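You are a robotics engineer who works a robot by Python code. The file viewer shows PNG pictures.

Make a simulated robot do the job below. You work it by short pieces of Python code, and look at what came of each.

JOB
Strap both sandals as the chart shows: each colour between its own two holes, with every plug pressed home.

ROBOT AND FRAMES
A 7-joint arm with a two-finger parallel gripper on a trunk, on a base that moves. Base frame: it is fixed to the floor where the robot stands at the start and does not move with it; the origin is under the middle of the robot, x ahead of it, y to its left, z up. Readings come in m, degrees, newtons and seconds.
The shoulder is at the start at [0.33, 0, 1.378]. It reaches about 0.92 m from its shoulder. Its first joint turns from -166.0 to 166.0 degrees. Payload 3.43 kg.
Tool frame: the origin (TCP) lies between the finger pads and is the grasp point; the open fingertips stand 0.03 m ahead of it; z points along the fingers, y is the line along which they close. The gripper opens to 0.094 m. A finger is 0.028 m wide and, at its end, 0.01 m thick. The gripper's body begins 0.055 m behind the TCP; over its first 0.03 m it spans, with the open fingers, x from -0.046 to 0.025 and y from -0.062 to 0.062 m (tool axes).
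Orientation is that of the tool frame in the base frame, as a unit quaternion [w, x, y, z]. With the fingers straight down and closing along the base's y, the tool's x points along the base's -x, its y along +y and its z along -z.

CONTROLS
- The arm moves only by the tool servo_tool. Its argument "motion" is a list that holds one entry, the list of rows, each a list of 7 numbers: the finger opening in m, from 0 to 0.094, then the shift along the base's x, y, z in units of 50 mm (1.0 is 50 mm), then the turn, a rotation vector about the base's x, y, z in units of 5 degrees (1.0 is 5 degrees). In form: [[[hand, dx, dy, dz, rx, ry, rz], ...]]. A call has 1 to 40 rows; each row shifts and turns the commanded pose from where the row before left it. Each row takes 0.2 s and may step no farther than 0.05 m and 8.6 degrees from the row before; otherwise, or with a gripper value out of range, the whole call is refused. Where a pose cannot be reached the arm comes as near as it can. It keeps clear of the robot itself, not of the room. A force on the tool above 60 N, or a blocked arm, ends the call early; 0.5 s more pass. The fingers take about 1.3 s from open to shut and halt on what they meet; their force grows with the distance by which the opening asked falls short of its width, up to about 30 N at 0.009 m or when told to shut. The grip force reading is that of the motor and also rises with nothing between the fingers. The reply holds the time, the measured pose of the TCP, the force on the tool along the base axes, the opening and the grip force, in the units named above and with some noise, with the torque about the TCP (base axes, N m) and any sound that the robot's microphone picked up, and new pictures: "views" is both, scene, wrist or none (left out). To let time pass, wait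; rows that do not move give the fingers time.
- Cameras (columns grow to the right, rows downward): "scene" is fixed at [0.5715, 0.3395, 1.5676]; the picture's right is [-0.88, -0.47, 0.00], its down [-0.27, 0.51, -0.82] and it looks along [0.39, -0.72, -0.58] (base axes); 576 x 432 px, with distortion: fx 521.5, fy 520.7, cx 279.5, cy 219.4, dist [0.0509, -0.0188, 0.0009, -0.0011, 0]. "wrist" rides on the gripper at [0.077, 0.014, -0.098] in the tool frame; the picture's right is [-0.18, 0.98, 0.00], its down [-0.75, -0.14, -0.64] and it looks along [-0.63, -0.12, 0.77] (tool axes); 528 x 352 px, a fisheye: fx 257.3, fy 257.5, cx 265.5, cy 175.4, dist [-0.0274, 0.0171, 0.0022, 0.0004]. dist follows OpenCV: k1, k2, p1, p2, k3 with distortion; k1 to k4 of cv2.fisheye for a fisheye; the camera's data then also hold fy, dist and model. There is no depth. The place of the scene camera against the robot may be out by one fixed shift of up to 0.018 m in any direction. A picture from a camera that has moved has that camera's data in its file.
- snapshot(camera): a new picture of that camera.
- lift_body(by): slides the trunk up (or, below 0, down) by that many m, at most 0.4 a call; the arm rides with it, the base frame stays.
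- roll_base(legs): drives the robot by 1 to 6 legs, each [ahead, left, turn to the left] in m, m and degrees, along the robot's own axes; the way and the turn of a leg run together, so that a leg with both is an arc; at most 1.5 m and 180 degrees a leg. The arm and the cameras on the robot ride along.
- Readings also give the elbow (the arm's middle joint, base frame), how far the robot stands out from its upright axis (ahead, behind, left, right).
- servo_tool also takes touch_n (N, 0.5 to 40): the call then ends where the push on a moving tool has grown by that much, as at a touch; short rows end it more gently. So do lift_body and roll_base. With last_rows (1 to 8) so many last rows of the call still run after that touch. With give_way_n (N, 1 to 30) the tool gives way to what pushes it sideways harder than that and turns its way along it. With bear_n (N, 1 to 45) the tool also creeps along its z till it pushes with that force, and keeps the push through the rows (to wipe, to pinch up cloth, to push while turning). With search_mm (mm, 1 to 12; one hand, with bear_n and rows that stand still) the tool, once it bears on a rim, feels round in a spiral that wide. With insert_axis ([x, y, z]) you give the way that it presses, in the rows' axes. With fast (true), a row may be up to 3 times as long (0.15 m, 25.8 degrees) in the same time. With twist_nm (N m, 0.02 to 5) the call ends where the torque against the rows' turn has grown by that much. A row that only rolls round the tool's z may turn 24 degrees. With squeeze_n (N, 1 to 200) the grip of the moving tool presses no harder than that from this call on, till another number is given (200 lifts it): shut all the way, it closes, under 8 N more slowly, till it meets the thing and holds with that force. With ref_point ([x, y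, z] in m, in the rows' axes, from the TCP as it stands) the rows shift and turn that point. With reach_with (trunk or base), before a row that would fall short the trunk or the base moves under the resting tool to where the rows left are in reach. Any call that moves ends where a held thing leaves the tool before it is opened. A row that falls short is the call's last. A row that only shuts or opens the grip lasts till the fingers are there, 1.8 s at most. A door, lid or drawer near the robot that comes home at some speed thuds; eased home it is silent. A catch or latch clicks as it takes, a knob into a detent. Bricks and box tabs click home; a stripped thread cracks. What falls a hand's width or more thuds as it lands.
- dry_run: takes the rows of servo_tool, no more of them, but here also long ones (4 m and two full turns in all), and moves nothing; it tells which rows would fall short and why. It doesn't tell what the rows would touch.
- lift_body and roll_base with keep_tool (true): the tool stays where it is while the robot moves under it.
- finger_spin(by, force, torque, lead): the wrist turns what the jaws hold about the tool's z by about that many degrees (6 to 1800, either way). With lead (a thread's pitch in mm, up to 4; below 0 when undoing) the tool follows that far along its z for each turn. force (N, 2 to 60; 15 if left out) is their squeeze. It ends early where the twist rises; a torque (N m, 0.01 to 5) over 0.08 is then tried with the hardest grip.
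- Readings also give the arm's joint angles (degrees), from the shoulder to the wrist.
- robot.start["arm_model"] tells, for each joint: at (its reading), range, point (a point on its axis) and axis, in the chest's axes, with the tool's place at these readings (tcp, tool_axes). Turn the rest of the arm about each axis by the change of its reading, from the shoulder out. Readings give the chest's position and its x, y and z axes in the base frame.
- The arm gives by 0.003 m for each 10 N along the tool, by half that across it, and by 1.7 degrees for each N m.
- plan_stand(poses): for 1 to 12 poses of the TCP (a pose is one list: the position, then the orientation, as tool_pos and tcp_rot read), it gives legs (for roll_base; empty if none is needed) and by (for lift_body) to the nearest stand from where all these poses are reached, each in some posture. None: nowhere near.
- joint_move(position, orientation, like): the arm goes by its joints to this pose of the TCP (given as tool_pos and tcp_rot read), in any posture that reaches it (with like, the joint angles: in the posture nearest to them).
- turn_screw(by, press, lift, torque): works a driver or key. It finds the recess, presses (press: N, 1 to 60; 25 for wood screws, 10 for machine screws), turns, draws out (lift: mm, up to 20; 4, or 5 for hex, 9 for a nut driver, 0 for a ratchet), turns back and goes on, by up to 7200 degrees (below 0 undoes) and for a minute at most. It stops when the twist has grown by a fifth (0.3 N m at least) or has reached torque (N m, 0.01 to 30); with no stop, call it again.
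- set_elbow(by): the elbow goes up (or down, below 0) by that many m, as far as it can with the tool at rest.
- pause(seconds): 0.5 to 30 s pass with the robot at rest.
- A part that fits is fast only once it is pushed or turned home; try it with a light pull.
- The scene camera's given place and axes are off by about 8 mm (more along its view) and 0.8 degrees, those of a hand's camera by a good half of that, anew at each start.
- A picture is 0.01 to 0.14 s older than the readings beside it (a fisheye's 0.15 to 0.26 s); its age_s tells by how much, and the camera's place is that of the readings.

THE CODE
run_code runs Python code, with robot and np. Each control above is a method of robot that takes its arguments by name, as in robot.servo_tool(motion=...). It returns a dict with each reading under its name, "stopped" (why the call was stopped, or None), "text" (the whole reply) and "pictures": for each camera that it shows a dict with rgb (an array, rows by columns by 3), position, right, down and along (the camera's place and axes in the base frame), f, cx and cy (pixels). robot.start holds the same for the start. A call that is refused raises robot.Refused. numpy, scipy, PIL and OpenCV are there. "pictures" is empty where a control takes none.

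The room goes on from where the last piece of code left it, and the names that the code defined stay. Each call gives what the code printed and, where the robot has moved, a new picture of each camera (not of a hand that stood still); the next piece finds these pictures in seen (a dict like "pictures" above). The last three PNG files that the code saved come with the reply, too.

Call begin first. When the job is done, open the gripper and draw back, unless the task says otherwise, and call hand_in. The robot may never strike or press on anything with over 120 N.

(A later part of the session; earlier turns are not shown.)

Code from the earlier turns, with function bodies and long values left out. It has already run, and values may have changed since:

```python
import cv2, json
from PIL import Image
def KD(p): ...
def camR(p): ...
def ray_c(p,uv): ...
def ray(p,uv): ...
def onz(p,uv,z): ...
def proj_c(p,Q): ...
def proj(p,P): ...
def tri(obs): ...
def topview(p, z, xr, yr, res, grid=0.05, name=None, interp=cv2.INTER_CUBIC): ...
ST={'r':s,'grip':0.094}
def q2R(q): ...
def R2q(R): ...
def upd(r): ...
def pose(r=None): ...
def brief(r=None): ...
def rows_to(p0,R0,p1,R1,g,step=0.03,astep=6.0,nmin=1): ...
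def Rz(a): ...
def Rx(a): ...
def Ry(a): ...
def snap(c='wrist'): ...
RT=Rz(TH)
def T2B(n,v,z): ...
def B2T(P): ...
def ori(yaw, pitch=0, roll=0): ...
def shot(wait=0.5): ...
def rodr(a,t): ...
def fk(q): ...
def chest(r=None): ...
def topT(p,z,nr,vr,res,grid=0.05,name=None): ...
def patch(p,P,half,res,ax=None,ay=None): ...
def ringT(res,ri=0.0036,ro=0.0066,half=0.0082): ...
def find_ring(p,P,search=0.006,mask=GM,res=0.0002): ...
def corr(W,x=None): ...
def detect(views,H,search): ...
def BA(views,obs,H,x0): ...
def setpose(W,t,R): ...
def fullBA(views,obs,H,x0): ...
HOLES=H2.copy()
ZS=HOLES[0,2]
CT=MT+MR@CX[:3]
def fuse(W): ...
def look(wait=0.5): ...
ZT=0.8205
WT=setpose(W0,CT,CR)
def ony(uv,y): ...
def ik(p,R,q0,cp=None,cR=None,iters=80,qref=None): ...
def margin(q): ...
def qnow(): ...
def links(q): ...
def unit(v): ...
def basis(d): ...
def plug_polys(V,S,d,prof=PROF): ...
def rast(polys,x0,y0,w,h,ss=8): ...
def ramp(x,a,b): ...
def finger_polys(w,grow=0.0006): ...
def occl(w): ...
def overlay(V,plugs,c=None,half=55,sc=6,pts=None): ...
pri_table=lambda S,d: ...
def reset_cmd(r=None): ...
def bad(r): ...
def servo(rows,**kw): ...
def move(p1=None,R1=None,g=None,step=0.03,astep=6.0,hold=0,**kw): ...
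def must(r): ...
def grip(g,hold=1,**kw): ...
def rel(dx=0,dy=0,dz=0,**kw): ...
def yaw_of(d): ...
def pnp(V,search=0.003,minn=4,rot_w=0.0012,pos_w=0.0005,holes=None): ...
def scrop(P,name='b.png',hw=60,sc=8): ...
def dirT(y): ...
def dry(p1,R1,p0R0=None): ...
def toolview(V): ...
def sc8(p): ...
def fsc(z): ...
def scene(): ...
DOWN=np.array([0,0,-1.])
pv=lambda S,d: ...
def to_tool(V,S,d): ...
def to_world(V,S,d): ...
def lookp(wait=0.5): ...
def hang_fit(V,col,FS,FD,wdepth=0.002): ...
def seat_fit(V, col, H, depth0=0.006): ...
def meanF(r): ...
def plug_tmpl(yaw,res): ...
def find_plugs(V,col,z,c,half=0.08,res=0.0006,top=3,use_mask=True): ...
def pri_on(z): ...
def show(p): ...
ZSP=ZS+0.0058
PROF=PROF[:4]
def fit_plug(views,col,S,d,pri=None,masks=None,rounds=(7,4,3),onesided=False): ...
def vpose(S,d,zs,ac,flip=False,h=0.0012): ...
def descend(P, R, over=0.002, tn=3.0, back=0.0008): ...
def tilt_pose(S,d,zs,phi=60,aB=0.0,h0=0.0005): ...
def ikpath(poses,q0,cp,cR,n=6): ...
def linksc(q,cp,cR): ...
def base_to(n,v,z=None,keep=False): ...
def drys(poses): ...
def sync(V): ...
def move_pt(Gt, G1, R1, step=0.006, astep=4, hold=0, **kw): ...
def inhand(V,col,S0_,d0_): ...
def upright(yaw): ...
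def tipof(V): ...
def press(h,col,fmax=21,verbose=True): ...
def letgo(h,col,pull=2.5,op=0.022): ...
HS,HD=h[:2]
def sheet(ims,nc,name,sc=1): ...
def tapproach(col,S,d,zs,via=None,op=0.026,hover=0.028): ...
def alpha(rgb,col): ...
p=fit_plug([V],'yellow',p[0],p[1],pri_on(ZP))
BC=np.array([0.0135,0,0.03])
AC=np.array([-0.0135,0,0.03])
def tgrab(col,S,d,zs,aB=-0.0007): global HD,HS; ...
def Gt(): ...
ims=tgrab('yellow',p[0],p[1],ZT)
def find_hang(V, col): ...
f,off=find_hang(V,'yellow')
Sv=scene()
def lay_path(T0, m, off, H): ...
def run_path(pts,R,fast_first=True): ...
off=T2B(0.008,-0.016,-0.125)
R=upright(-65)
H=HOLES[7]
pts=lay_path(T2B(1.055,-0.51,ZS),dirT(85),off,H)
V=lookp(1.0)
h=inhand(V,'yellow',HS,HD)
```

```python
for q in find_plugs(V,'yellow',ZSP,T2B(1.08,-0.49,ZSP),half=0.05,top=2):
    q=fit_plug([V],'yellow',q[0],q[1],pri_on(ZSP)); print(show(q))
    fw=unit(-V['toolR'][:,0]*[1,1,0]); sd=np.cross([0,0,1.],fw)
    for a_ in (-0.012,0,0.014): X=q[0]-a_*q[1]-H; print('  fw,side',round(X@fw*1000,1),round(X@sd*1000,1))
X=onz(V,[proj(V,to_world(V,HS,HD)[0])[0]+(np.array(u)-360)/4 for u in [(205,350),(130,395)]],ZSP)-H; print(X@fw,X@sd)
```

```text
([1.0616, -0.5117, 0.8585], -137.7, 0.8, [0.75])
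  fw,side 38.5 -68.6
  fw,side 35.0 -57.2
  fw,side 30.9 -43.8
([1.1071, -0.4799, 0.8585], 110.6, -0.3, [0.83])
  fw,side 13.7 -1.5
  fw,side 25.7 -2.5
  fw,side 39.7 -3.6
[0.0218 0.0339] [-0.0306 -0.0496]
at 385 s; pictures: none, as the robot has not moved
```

```python
ok,ims=press(7,'yellow')
if ok:
    ims+=letgo(7,'yellow')
    must(move(T2B(1.10,-0.49,0.95),ori(-20,-10),g=0.07)); V=lookp(1.0)
    ims.append(topT(V,ZSP,(1.0,1.2),(-0.6,-0.4),0.2/420,0.05))
sheet(ims,4,'a.png'); scrop(H+T2B(0,-0.03,0.02),hw=45,sc=10)
```

```text
aligned [ 0.0035  0.636  -0.0099] rings 4 axis [-0.0025 -0.0019 -1.    ]
depth,Fz,Flat [(-0.6, -0.1, 0.4), (0.2, -0.2, 0.1), (1.5, -0.0, 0.6), (2.9, 2.1, 0.7), (3.8, 4.1, 1.6), (5.1, 2.9, 0.3), (6.0, 4.7, 0.7), (6.8, 7.0, 1.1), (7.4, 10.0, 2.2), (7.5, 10.6, 1.1), (10.1, 10.1, 1.9), (11.6, 9.7, 1.8), (11.9, 13.2, 1.9), (12.0, 15.9, 3.2), (12.1, 17.7, 0.9), (12.0, 22.9, 5.0)] offset [  0.4242   0.5984 -12.0192] w 0.0108 ok True
pull -5.1 rise mm -0.02
seat gap mm 0.17 [0.91]
at 432 s; pictures: scene, wrist, a.png, b.png
```

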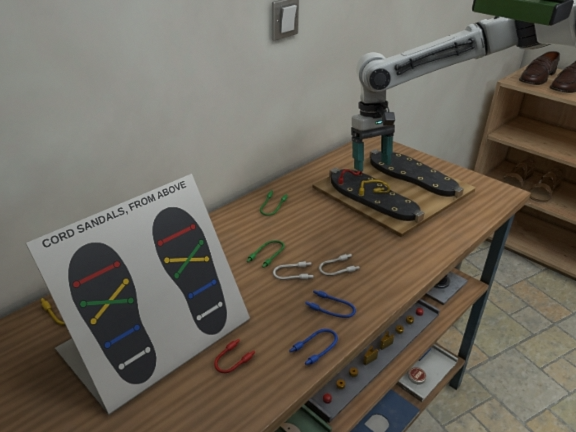

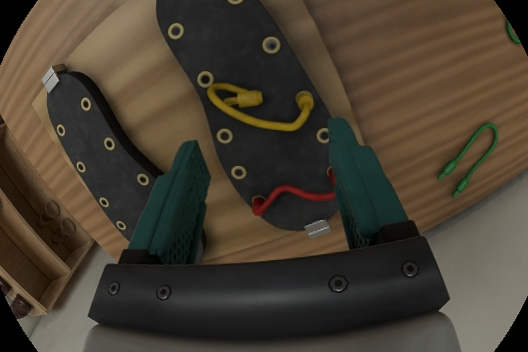

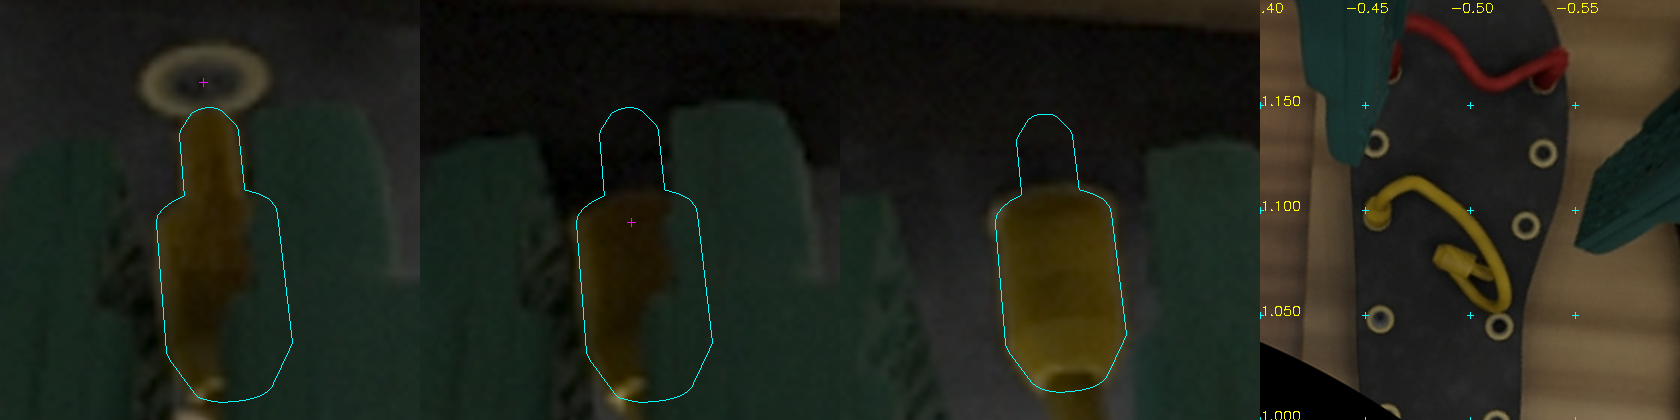

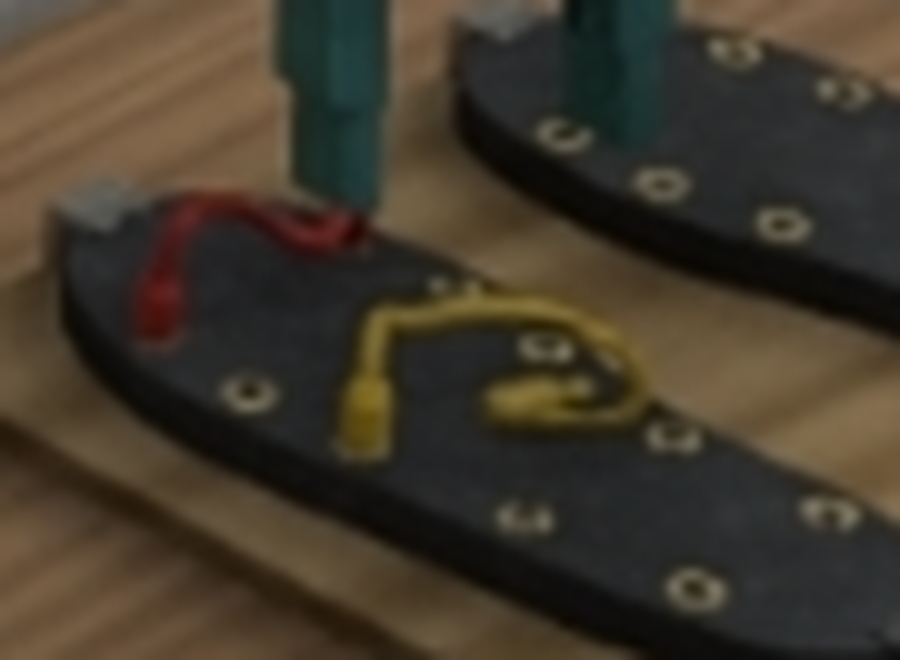

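```python
must(move(T2B(1.125,-0.495,0.935),ori(0,-5),g=0.07)); B1=lookp(0.5)
must(move(T2B(1.07,-0.53,0.925),ori(-80,0),g=0.07)); B2=lookp(0.5); brief()
q=fit_plug([B1,B2],'yellow',T2B(1.072,-0.499,ZSP),dirT(-115),pri_on(ZSP)); print(show(q))
sheet([overlay(B1,[q[:2]],half=70,sc=6),overlay(B2,[q[:2]],half=70,sc=6)],2,'a.png')
topT(B1,ZSP,(1.02,1.14),(-0.55,-0.43),0.00015,0.02,'b.png');
```

```text
t 437.9 pos [0.8691, -0.8184, 0.9256] F [0.2, -0.6, -0.1] w 0.0705 g 0.0 q [69.5, 70.4, -114.2, 106.6, 63.5, -74.4, 125.4] stop None
   >> mean force: [-0.39, -0.18, -0.18]
([1.0704, -0.5084, 0.8586], -111.2, -0.4, [0.69, 0.68])
at 438 s; pictures: scene, wrist, a.png, b.png
```

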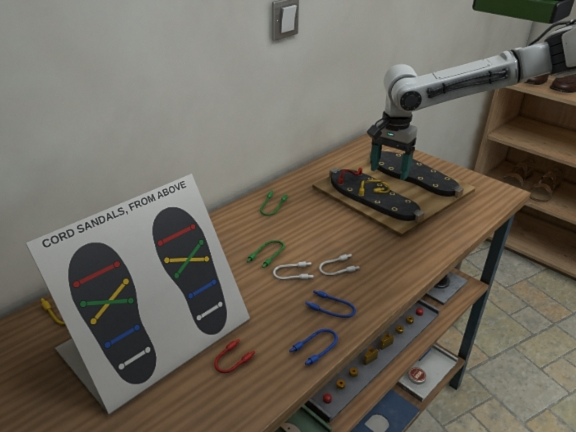

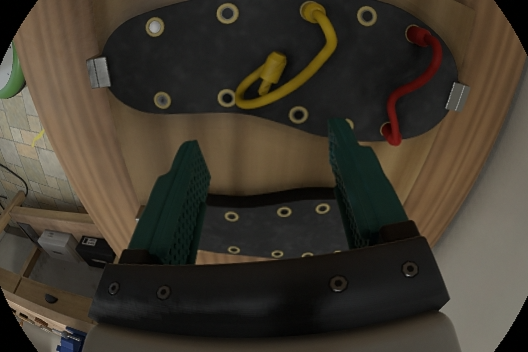

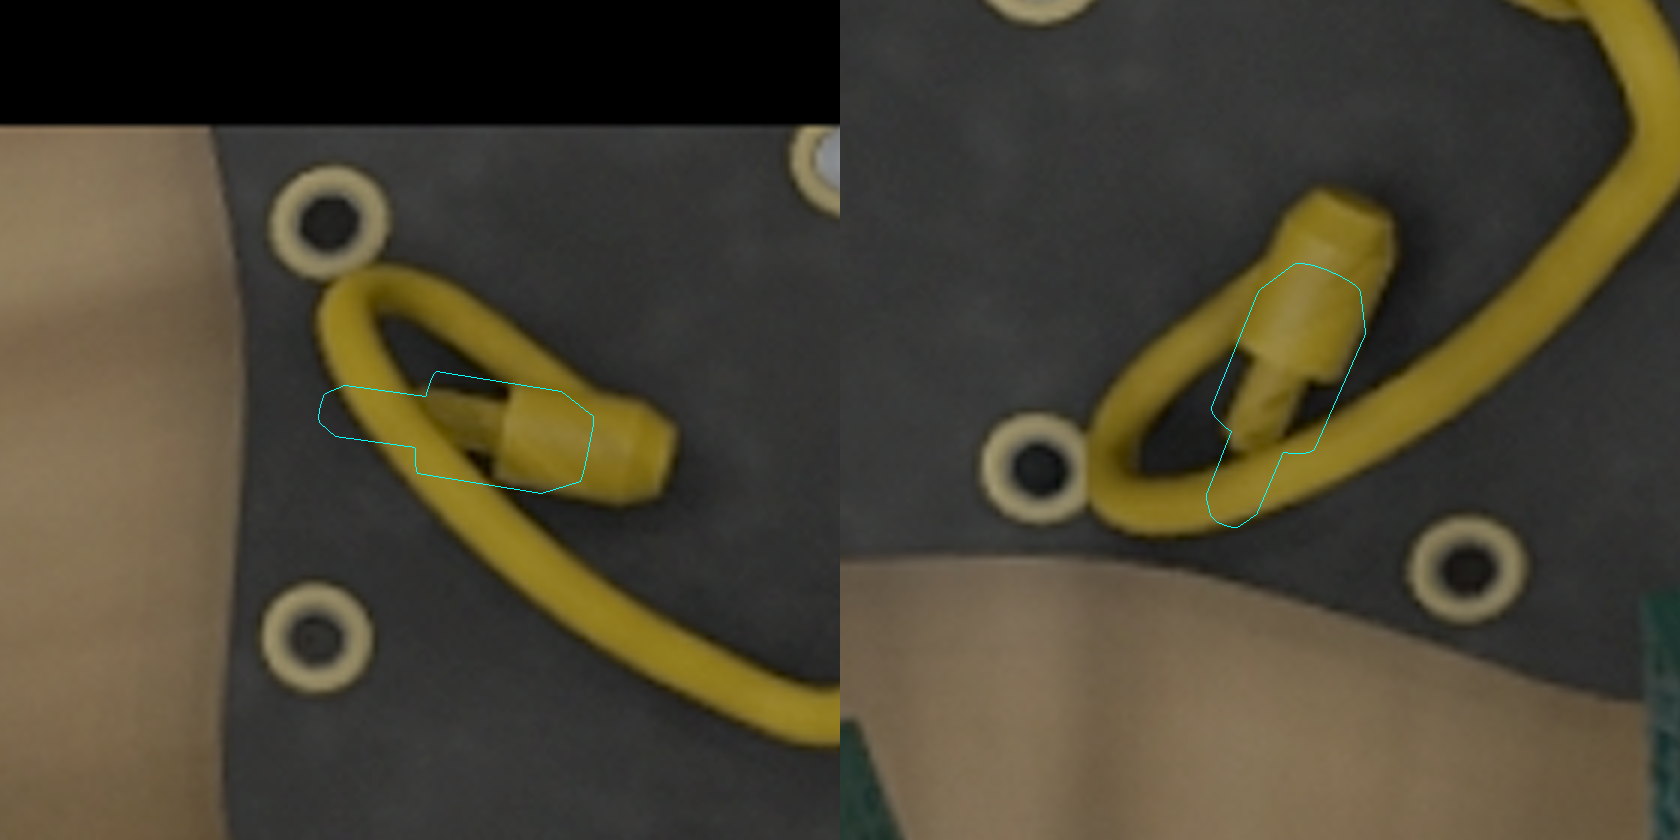

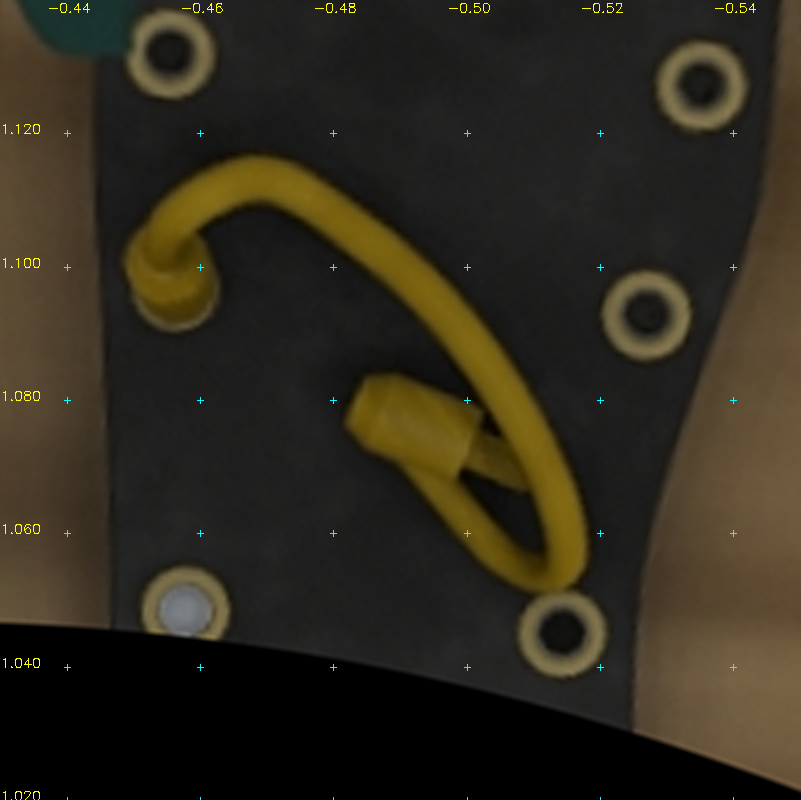

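```python
def carve(views,cols,nr,vr,zr=(0.001,0.07),res=0.001,z0=None,name=None,sc=6):
    z0=ZS if z0 is None else z0
    n_=np.arange(nr[1],nr[0],-res);v_=np.arange(vr[1],vr[0],-res);z_=np.arange(zr[0],zr[1],res)
    N,Vv,Z=np.meshgrid(n_,v_,z_,indexing='ij'); Pw=np.stack([N.ravel(),Vv.ravel(),Z.ravel()+z0],1)@RT.T
    uvs=[np.round(proj(V,Pw)).astype(int) for V in views]; tot=np.zeros(N.shape,bool)
    for col in cols:
        ok=np.ones(len(Pw),bool); cnt=np.zeros(len(Pw))
        for V,uv in zip(views,uvs):
            A=alpha(V['rgb'],col); m=occl(V['w']); ins=(uv[:,0]>=0)&(uv[:,0]<528)&(uv[:,1]>=0)&(uv[:,1]<352)
            u=np.clip(uv[:,0],0,527);w=np.clip(uv[:,1],0,351); vis=ins&(m[w,u]==0)
            ok&=~vis|(A[w,u]>0.5); cnt+=vis
        tot|=(ok&(cnt>=2)).reshape(N.shape)
    hmap=np.where(tot.any(2),(tot*Z).sum(2)/np.maximum(tot.sum(2),1),-1)
    im=cv2.applyColorMap(np.clip(hmap/0.05*255,0,255).astype(np.uint8),cv2.COLORMAP_JET)[...,::-1].copy(); im[hmap<0]=30
    im=cv2.resize(im,None,fx=sc,fy=sc,interpolation=cv2.INTER_NEAREST)
    f=lambda n,v:(int((vr[1]-v)/res*sc+sc/2),int((nr[1]-n)/res*sc+sc/2))
    for g in np.arange(np.ceil(nr[0]/0.02)*0.02,nr[1],0.02):
        cv2.putText(im,'%.2f'%g,(0,f(g,0)[1]),0,0.45,(255,255,255),1)
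        for g2 in np.arange(np.ceil(vr[0]/0.02)*0.02,vr[1],0.02): cv2.drawMarker(im,f(g,g2),(160,160,160),cv2.MARKER_CROSS,7,1)
    for g2 in np.arange(np.ceil(vr[0]/0.02)*0.02,vr[1],0.02): cv2.putText(im,'%.2f'%g2,(f(0,g2)[0]-20,12),0,0.45,(255,255,255),1)
    for Hh in B2T(HOLES): cv2.circle(im,f(Hh[0],Hh[1]),int(0.0065/res*sc),(255,255,255),1)
    for k in range(6):
        c_=cv2.applyColorMap(np.array([[int(k*51)]],np.uint8),cv2.COLORMAP_JET)[0,0,::-1]; cv2.putText(im,'%d'%(k*10),(im.shape[1]-30,40+18*k),0,0.5,tuple(int(x) for x in c_),2)
    if name: Image.fromarray(im).save(name)
    return Pw[tot.ravel()],im
PC,im=carve([V,B1,B2],['yellow','red'],(1.02,1.2),(-0.56,-0.43),name='a.png',sc=5)
```

```text
at 438 s; pictures: a.png
```

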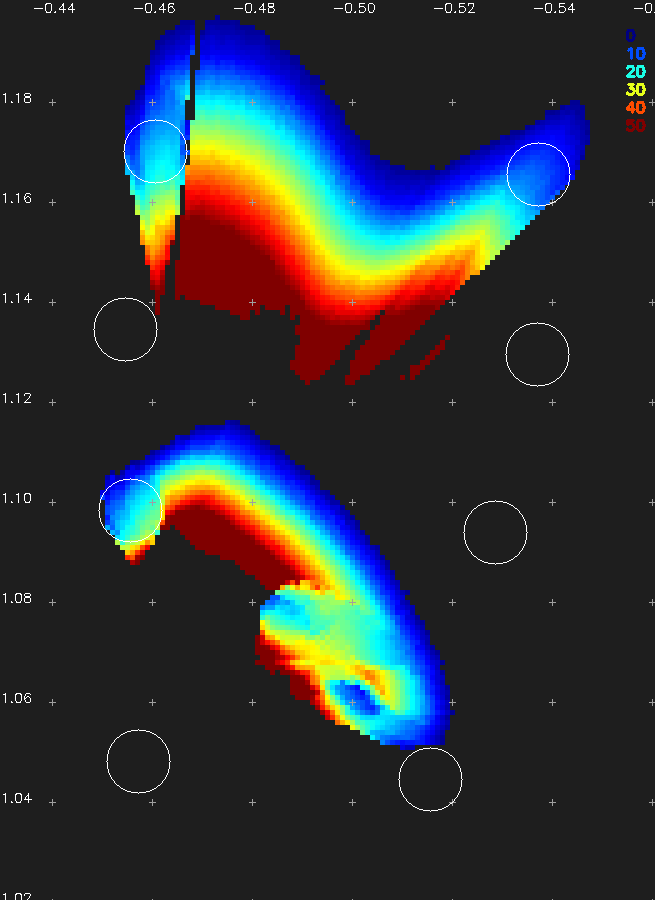

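```python
def viewpose(X,yaw,pit,px=(262,110),hmin=0.065,z0=None):
    R=ori(yaw,pit); u=R@ray(WT,px)[0]; z0=ZS if z0 is None else z0
    low=min((R@AC)[2],(R@BC)[2]); cz=z0+hmin-low+(R@CT)[2]
    cam=X+u*((cz-X[2])/u[2]); return cam-R@CT,R
def survey(X,specs,**kw):
    out=[]
    for yaw,pit in specs:
        P,R=viewpose(X,yaw,pit,**kw); must(move(P,R,g=0.094)); out.append(lookp(0.5))
    return out
X=T2B(1.08,-0.49,ZS+0.015)
VS=survey(X,[(-70,15),(0,20),(70,15)]); print([B2T(v['position']).round(3) for v in VS])
PC,im=carve(VS+[B1],['yellow','red'],(1.02,1.2),(-0.56,-0.43),name='a.png',sc=5)
sheet([overlay(v,[],c=proj(v,X)[0],half=60,sc=4) for v in VS],3,'b.png')
```

```text
[array([ 1.056, -0.366,  1.018]), array([ 0.941, -0.471,  1.01 ]), array([ 1.022, -0.599,  1.019])]
at 446 s; pictures: scene, wrist, a.png, b.png
```

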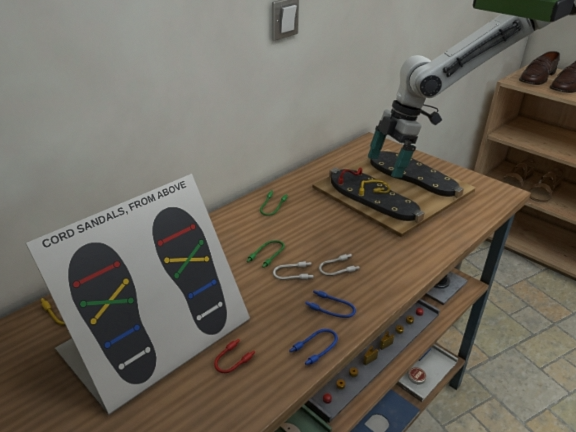

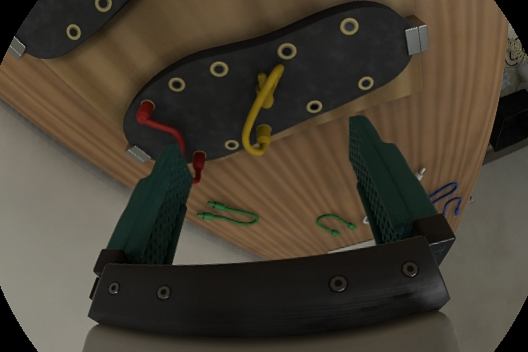

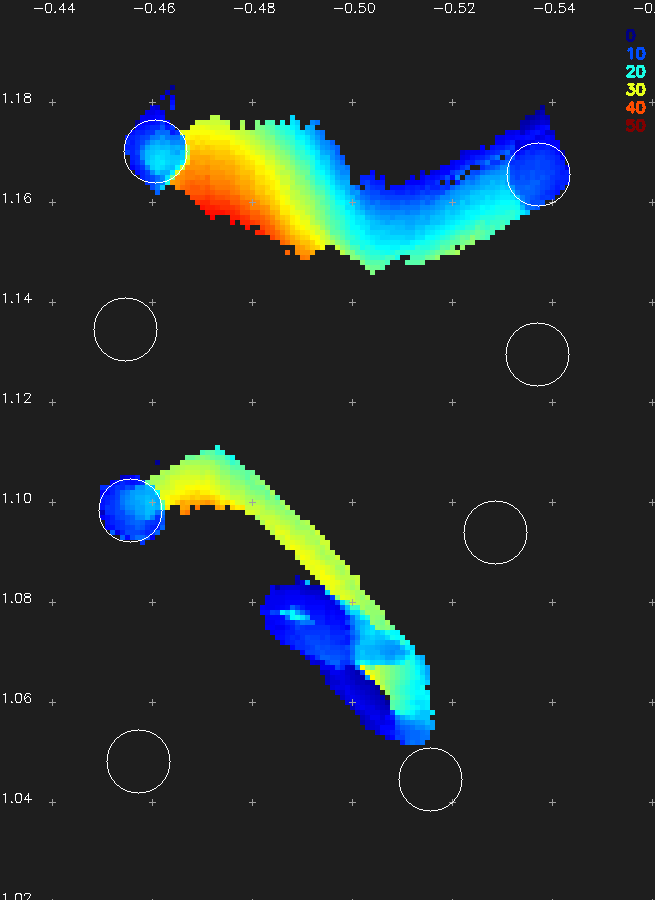

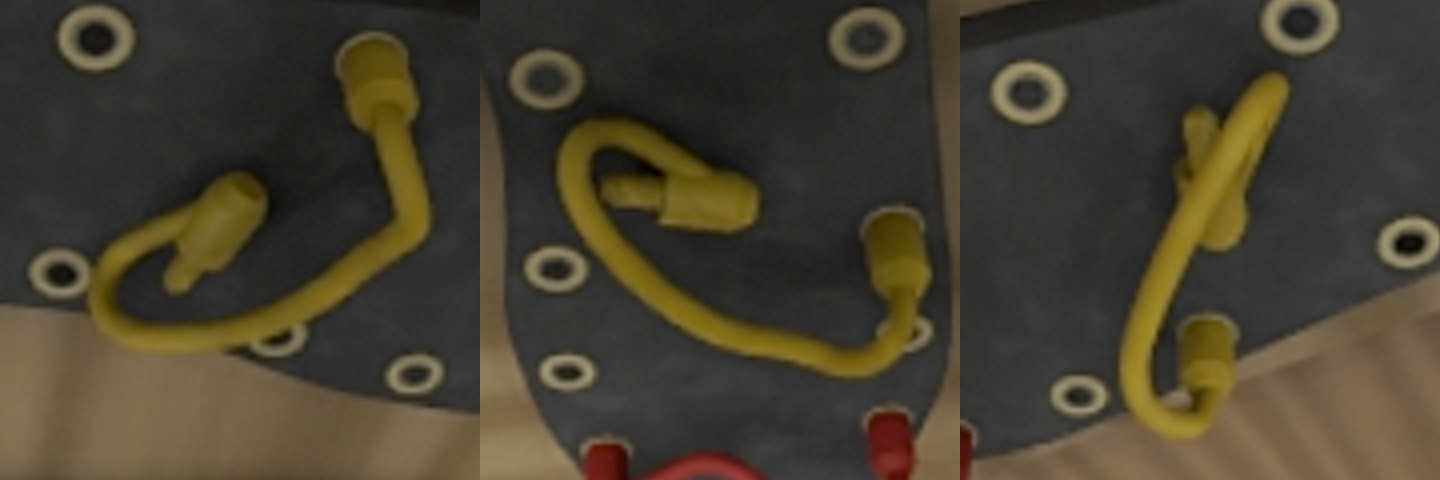

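```python
S=T2B(1.0735,-0.5005,ZSP); d=dirT(-110); sdv=dirT(-20)
P,R=vpose(S,d,ZS,0.021)
must(move(T2B(1.06,-0.49,0.96),ori(-20,0),g=0.024))
must(move(P-0.018*sdv+[0,0,0.06],R)); brief()
must(move(P-0.018*sdv+[0,0,0.015],step=0.006,touch_n=4)); V1=lookp(); sync(V1)
must(move(P+[0,0,0.015],step=0.003,touch_n=4)); V2=lookp(); sync(V2)
q=fit_plug([V2],'yellow',S,d,pri_on(ZSP),rounds=(3,3)); print(show(q))
sheet([overlay(V1,[(S,d)],half=70,sc=5),overlay(V2,[q[:2]],half=70,sc=5)],2,'a.png')
```

```text
t 453.2 pos [0.8777, -0.7651, 0.9456] F [-0.4, -0.5, -0.6] w 0.0238 g 0.1 q [67.7, 68.3, -111.8, 113.3, 61.4, -80.3, 162.6] stop None
   >> joints allow a turn about the tool's z of: [40.0, -350.0]
([1.0736, -0.5016, 0.8585], -120.8, 0.6, [0.74])
at 458 s; pictures: scene, wrist, a.png
```

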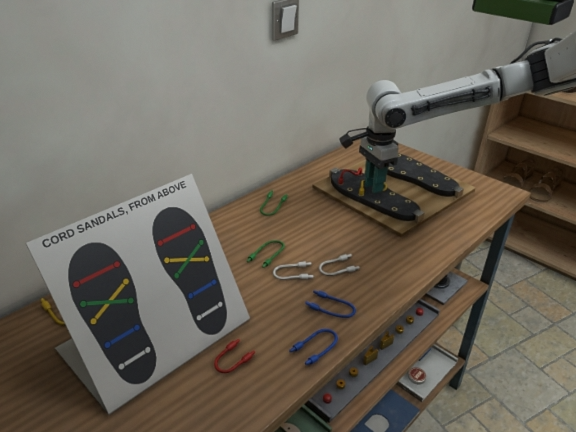

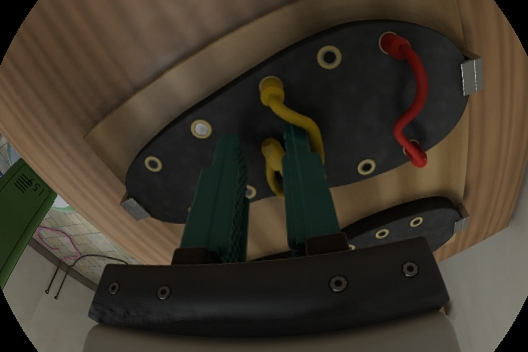

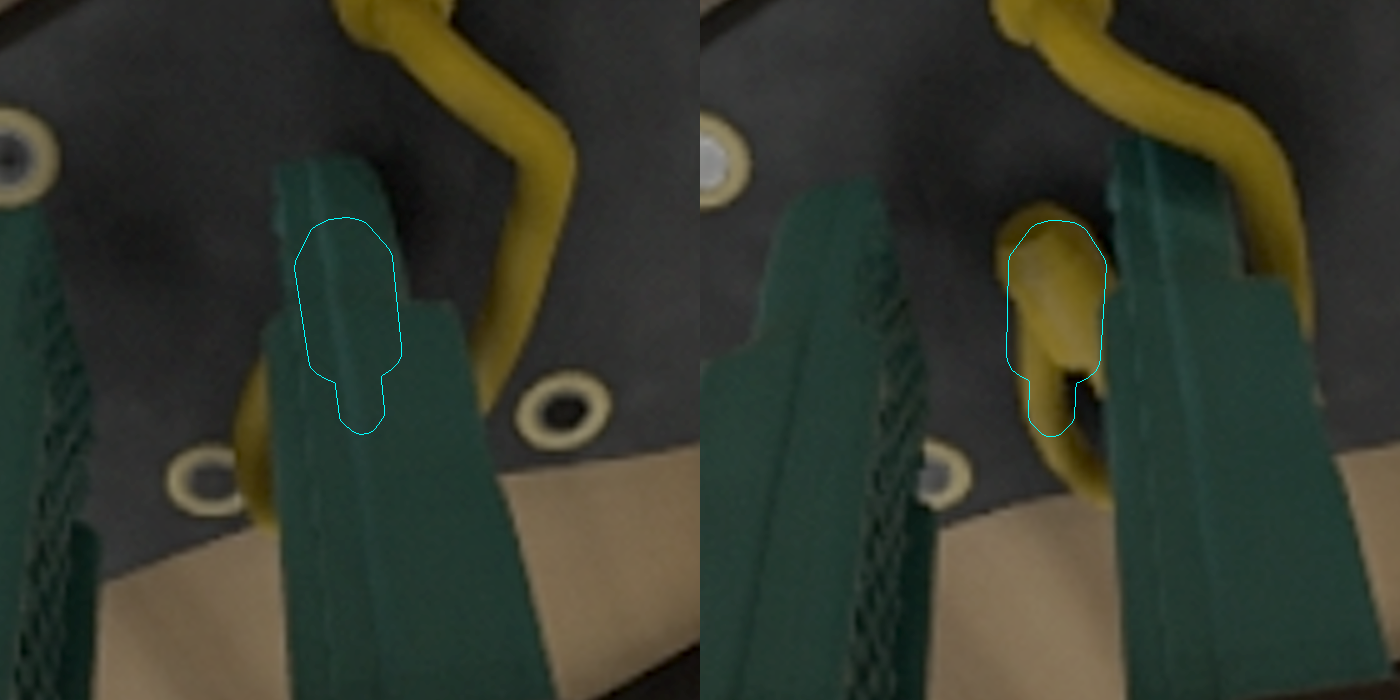

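```python
print(descend(P,R,over=0.0)); r=grip(0.0); print(r['gripper_width']); V1=lookp()
must(rel(*T2B(-0.02,-0.005,0.03),step=0.005,touch_n=4)); V2=lookp()
must(rel(*T2B(-0.005,-0.005,0.045),step=0.005,touch_n=4)); V3=lookp(); brief()
sheet([overlay(v,[],c=(265,130),half=90,sc=3) for v in (V1,V2,V3)],3,'a.png'); scrop(T2B(1.07,-0.49,ZS+0.04),hw=45,sc=10)
```

```text
None
0.0105
t 468.3 pos [0.866, -0.7786, 0.96] F [0.1, 0.2, -0.5] w 0.0105 g 29.6 q [70.3, 70.1, -111.3, 115.5, 62.6, -80.8, 161.7] stop None
   >> mean force: [0.31, 0.44, -0.15]
at 468 s; pictures: scene, wrist, a.png, b.png
```

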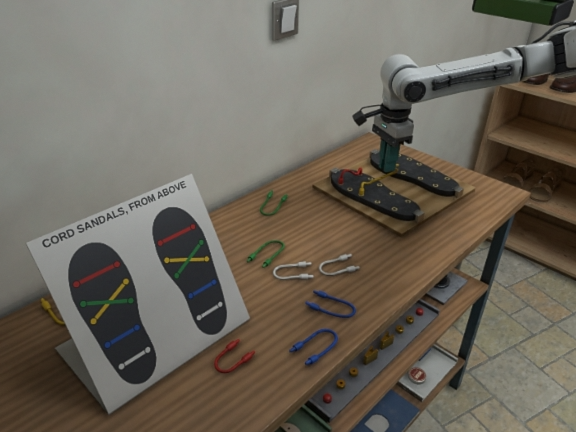

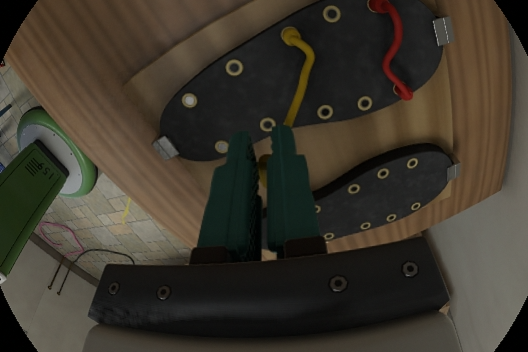

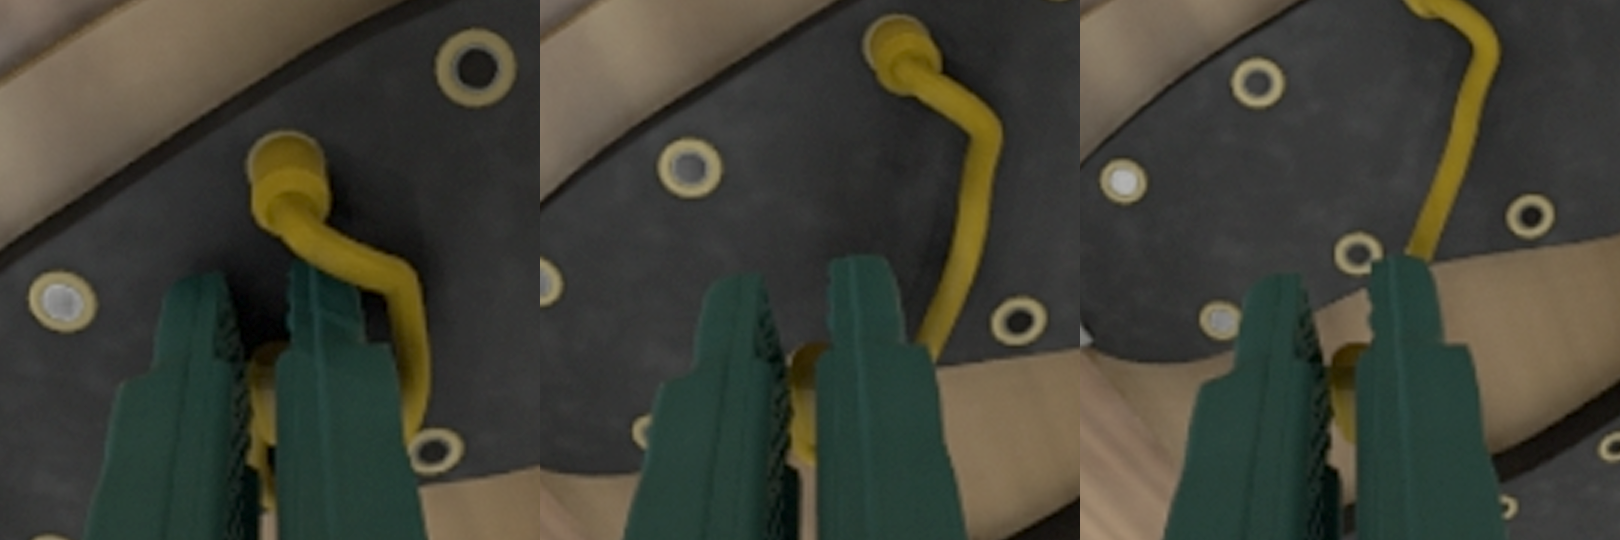

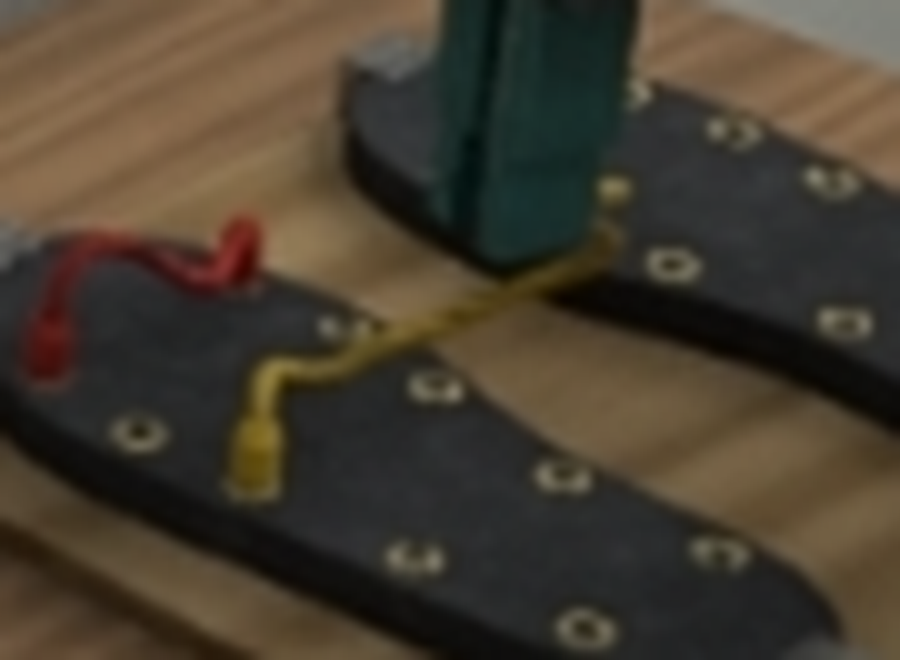

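```python
TL=np.array([-0.003,0,0.0252])  # tail of the held plug in the tool frame
R=ST['cmd'][1]
must(move_pt(TL,T2B(1.035,-0.53,ZS+0.10),R,step=0.005,touch_n=3)); 
must(move_pt(TL,T2B(1.005,-0.535,ZS+0.055),R,step=0.005,touch_n=3)); V1=lookp(); brief()
scrop(T2B(1.05,-0.49,ZS+0.03),hw=45,sc=10)
must(move_pt(TL,T2B(0.978,-0.47,ZS+0.035),R,step=0.005,touch_n=3)); 
must(move_pt(TL,T2B(0.985,-0.458,ZS+0.014),R,step=0.004,touch_n=3)); V2=lookp()
must(move_pt(TL,T2B(0.997,-0.492,ZS+0.010),R,step=0.004,touch_n=3)); V3=lookp(); brief()
sheet([overlay(v,[],c=(285,110),half=110,sc=2) for v in (V1,V2,V3)],3,'a.png',1.3); scrop(T2B(1.05,-0.49,ZS+0.03),'c.png',hw=45,sc=10)
```

```text
t 473.7 pos [0.8074, -0.8044, 0.9332] F [-0.1, 0.7, 0.2] w 0.0105 g 30.2 q [80.1, 69.4, -118.0, 118.6, 57.9, -77.5, 157.7] stop None
   >> mean force: [0.2, -0.02, -0.37]
t 482.9 pos [0.8119, -0.7588, 0.8885] F [-0.1, 0.1, 0.2] w 0.0105 g 29.5 q [83.3, 51.6, -116.0, 116.0, 44.8, -88.0, 153.2] stop None
   >> mean force: [0.17, -0.14, -0.26]
at 483 s; pictures: scene, wrist, b.png, a.png, c.png
```

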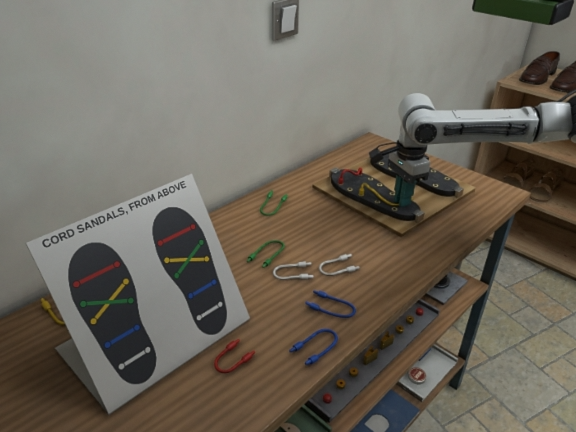

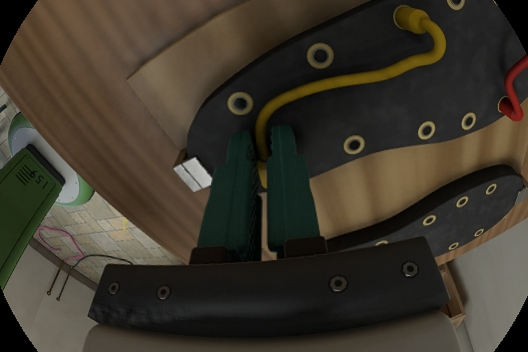

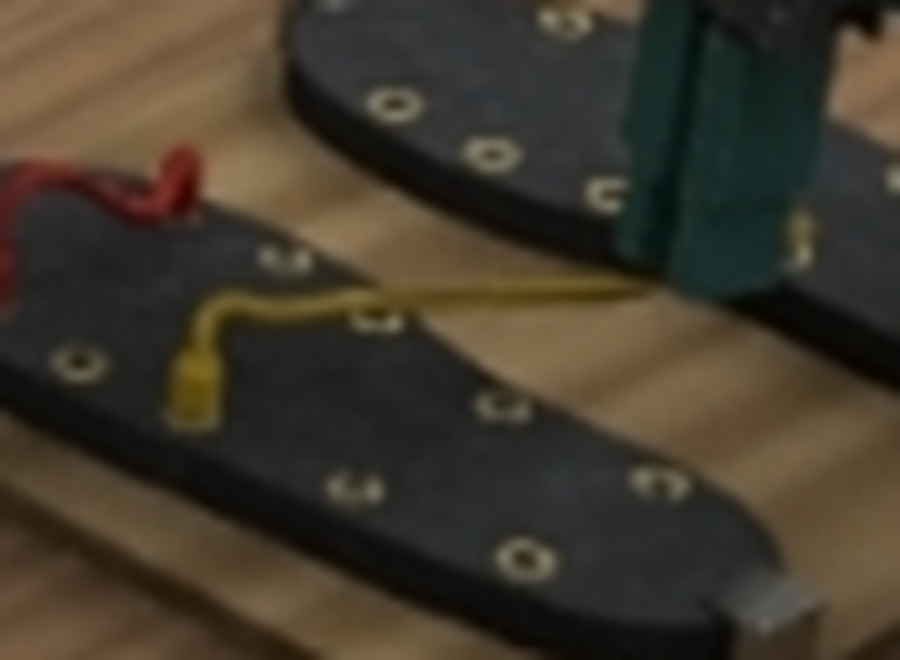

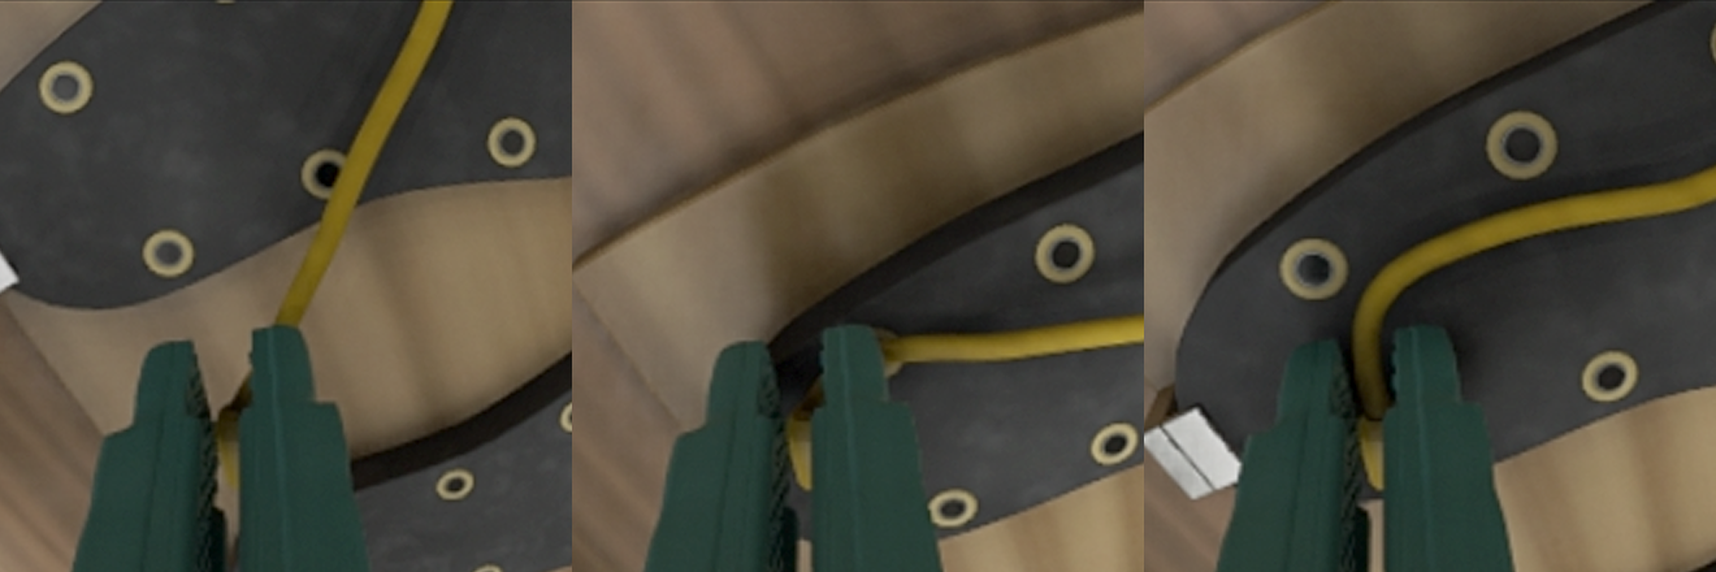

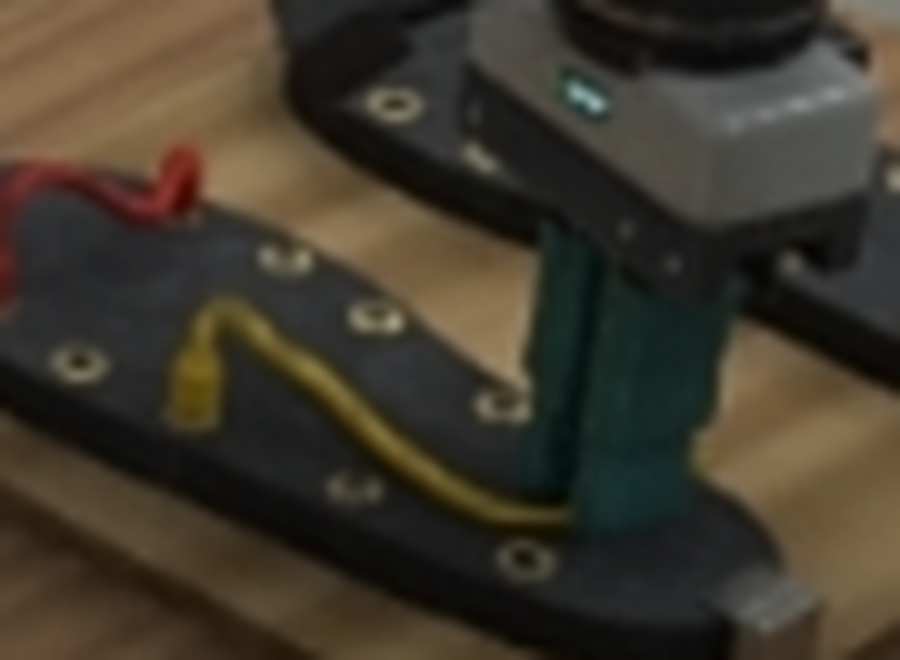

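```python
must(move_pt(TL,T2B(0.998,-0.492,ZS+0.0063),ori(-100),step=0.0015,astep=2,touch_n=5)); grip(0.022)
must(rel(dz=0.035,step=0.01)); V=lookp()
c=find_plugs(V,'yellow',ZSP,T2B(0.995,-0.51,ZSP),half=0.04,top=1)[0]; p=fit_plug([V],'yellow',c[0],c[1],pri_on(ZSP)); print(show(p))
ims=[overlay(V,[p[:2]],half=90,sc=3)]
must(move(T2B(1.0,-0.49,0.96),ori(-10,0)))
p,im2=tapproach('yellow',p[0],p[1],ZS,via=(T2B(1.0,-0.48,0.96),ori(70,-10)))
sheet(ims+im2,2,'a.png')
```

```text
([0.9896, -0.5094, 0.8585], -103.4, 0.1, [0.81])
[[0.961, -0.526, 1.307], [0.975, -0.297, 1.069], [1.038, -0.304, 1.056]]
t 499.1 pos [0.8154, -0.7498, 0.9069] F [0.3, 0.1, 0.0] w 0.0255 g 0.0 q [27.0, 78.5, -142.7, 101.6, 74.6, -102.3, 12.2] stop None
   >> joints allow a turn about the tool's z of: [160.0, -180.0]
([0.99, -0.5096, 0.8586], -102.4, -0.0, [0.79]) 10
at 500 s; pictures: scene, wrist, a.png
```

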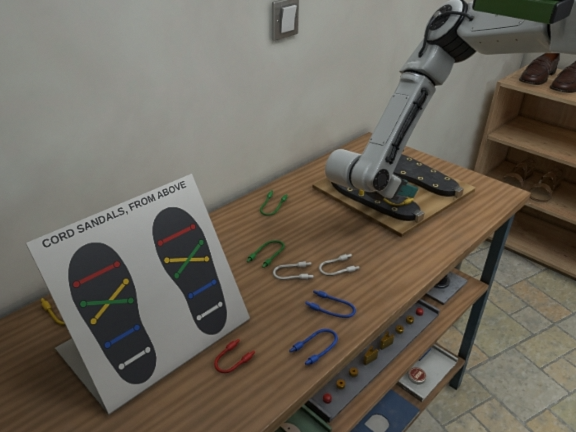

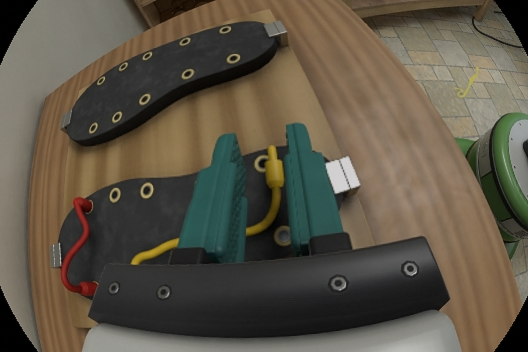

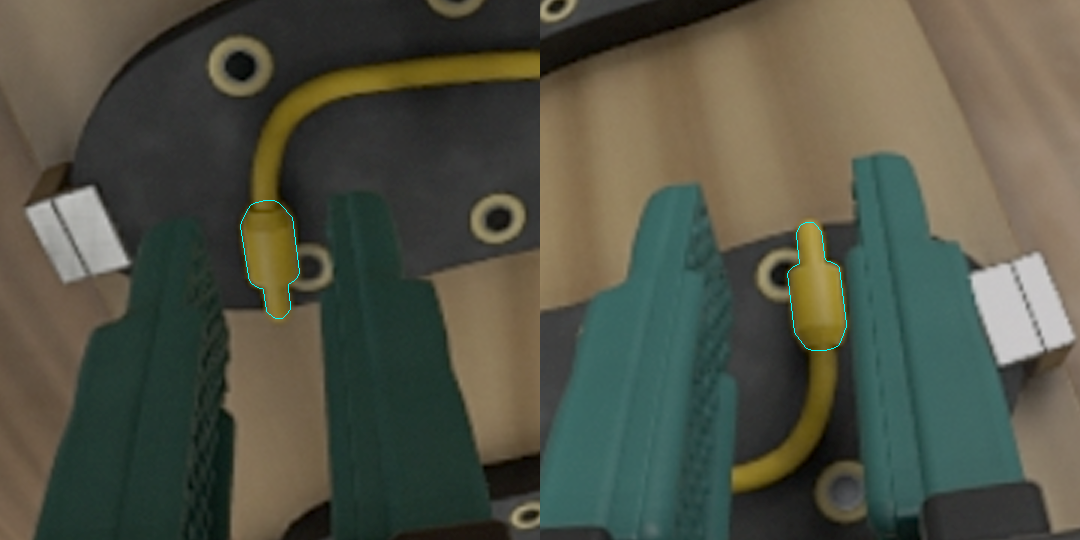

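```python
ims=tgrab('yellow',p[0],p[1],ZS)
p0,R0=ST['cmd']; G0=p0+R0@Gt()
must(move_pt(Gt(),G0+T2B(0.012,0,0.022),R0,touch_n=5))
H=HOLES[3]; R=upright(85)
must(move_pt(Gt(),T2B(1.04,-0.53,ZS+0.06),R,astep=4))
must(move_pt(Gt(),T2B(1.095,-0.547,ZS+0.055),R))
must(move_pt(Gt(),H+[0,0,0.036],R)); brief()
V=lookp(); h=inhand(V,'yellow',HS,HD); print(h)
ims.append(overlay(V,[to_world(V,HS,HD)],half=45,sc=6,pts=[H])); sheet(ims,3,'a.png'); scrop(H+[0,0,0.02],hw=45,sc=10)
```

```text
touch dz -0.0010319368544202678
before grip ([0.9885, -0.5092, 0.8586], -104.0, 0.3, [0.77]) along err 0.3 side 0.1 hA 0.8
width 0.0099 [0.0, -0.5, 0.6]
in hand [-0.0025  0.      0.0388] [0.5047 0.     0.8633] (array([-0.0024,  0.0004,  0.0389]), array([0.5045, 0.0261, 0.863 ]), [0.65]) 0.0099
t 517.9 pos [0.914, -0.8655, 0.9095] F [-0.2, -0.2, 0.4] w 0.0099 g 29.8 q [65.2, 71.4, -108.4, 77.7, 106.7, -58.8, -81.4] stop None
   >> joints allow a turn about the tool's z of: [280.0, -90.0]
(array([-0.0026,  0.0005,  0.0389]), array([0.4972, 0.0278, 0.8672]), [0.76])
at 518 s; pictures: scene, wrist, a.png, b.png
```

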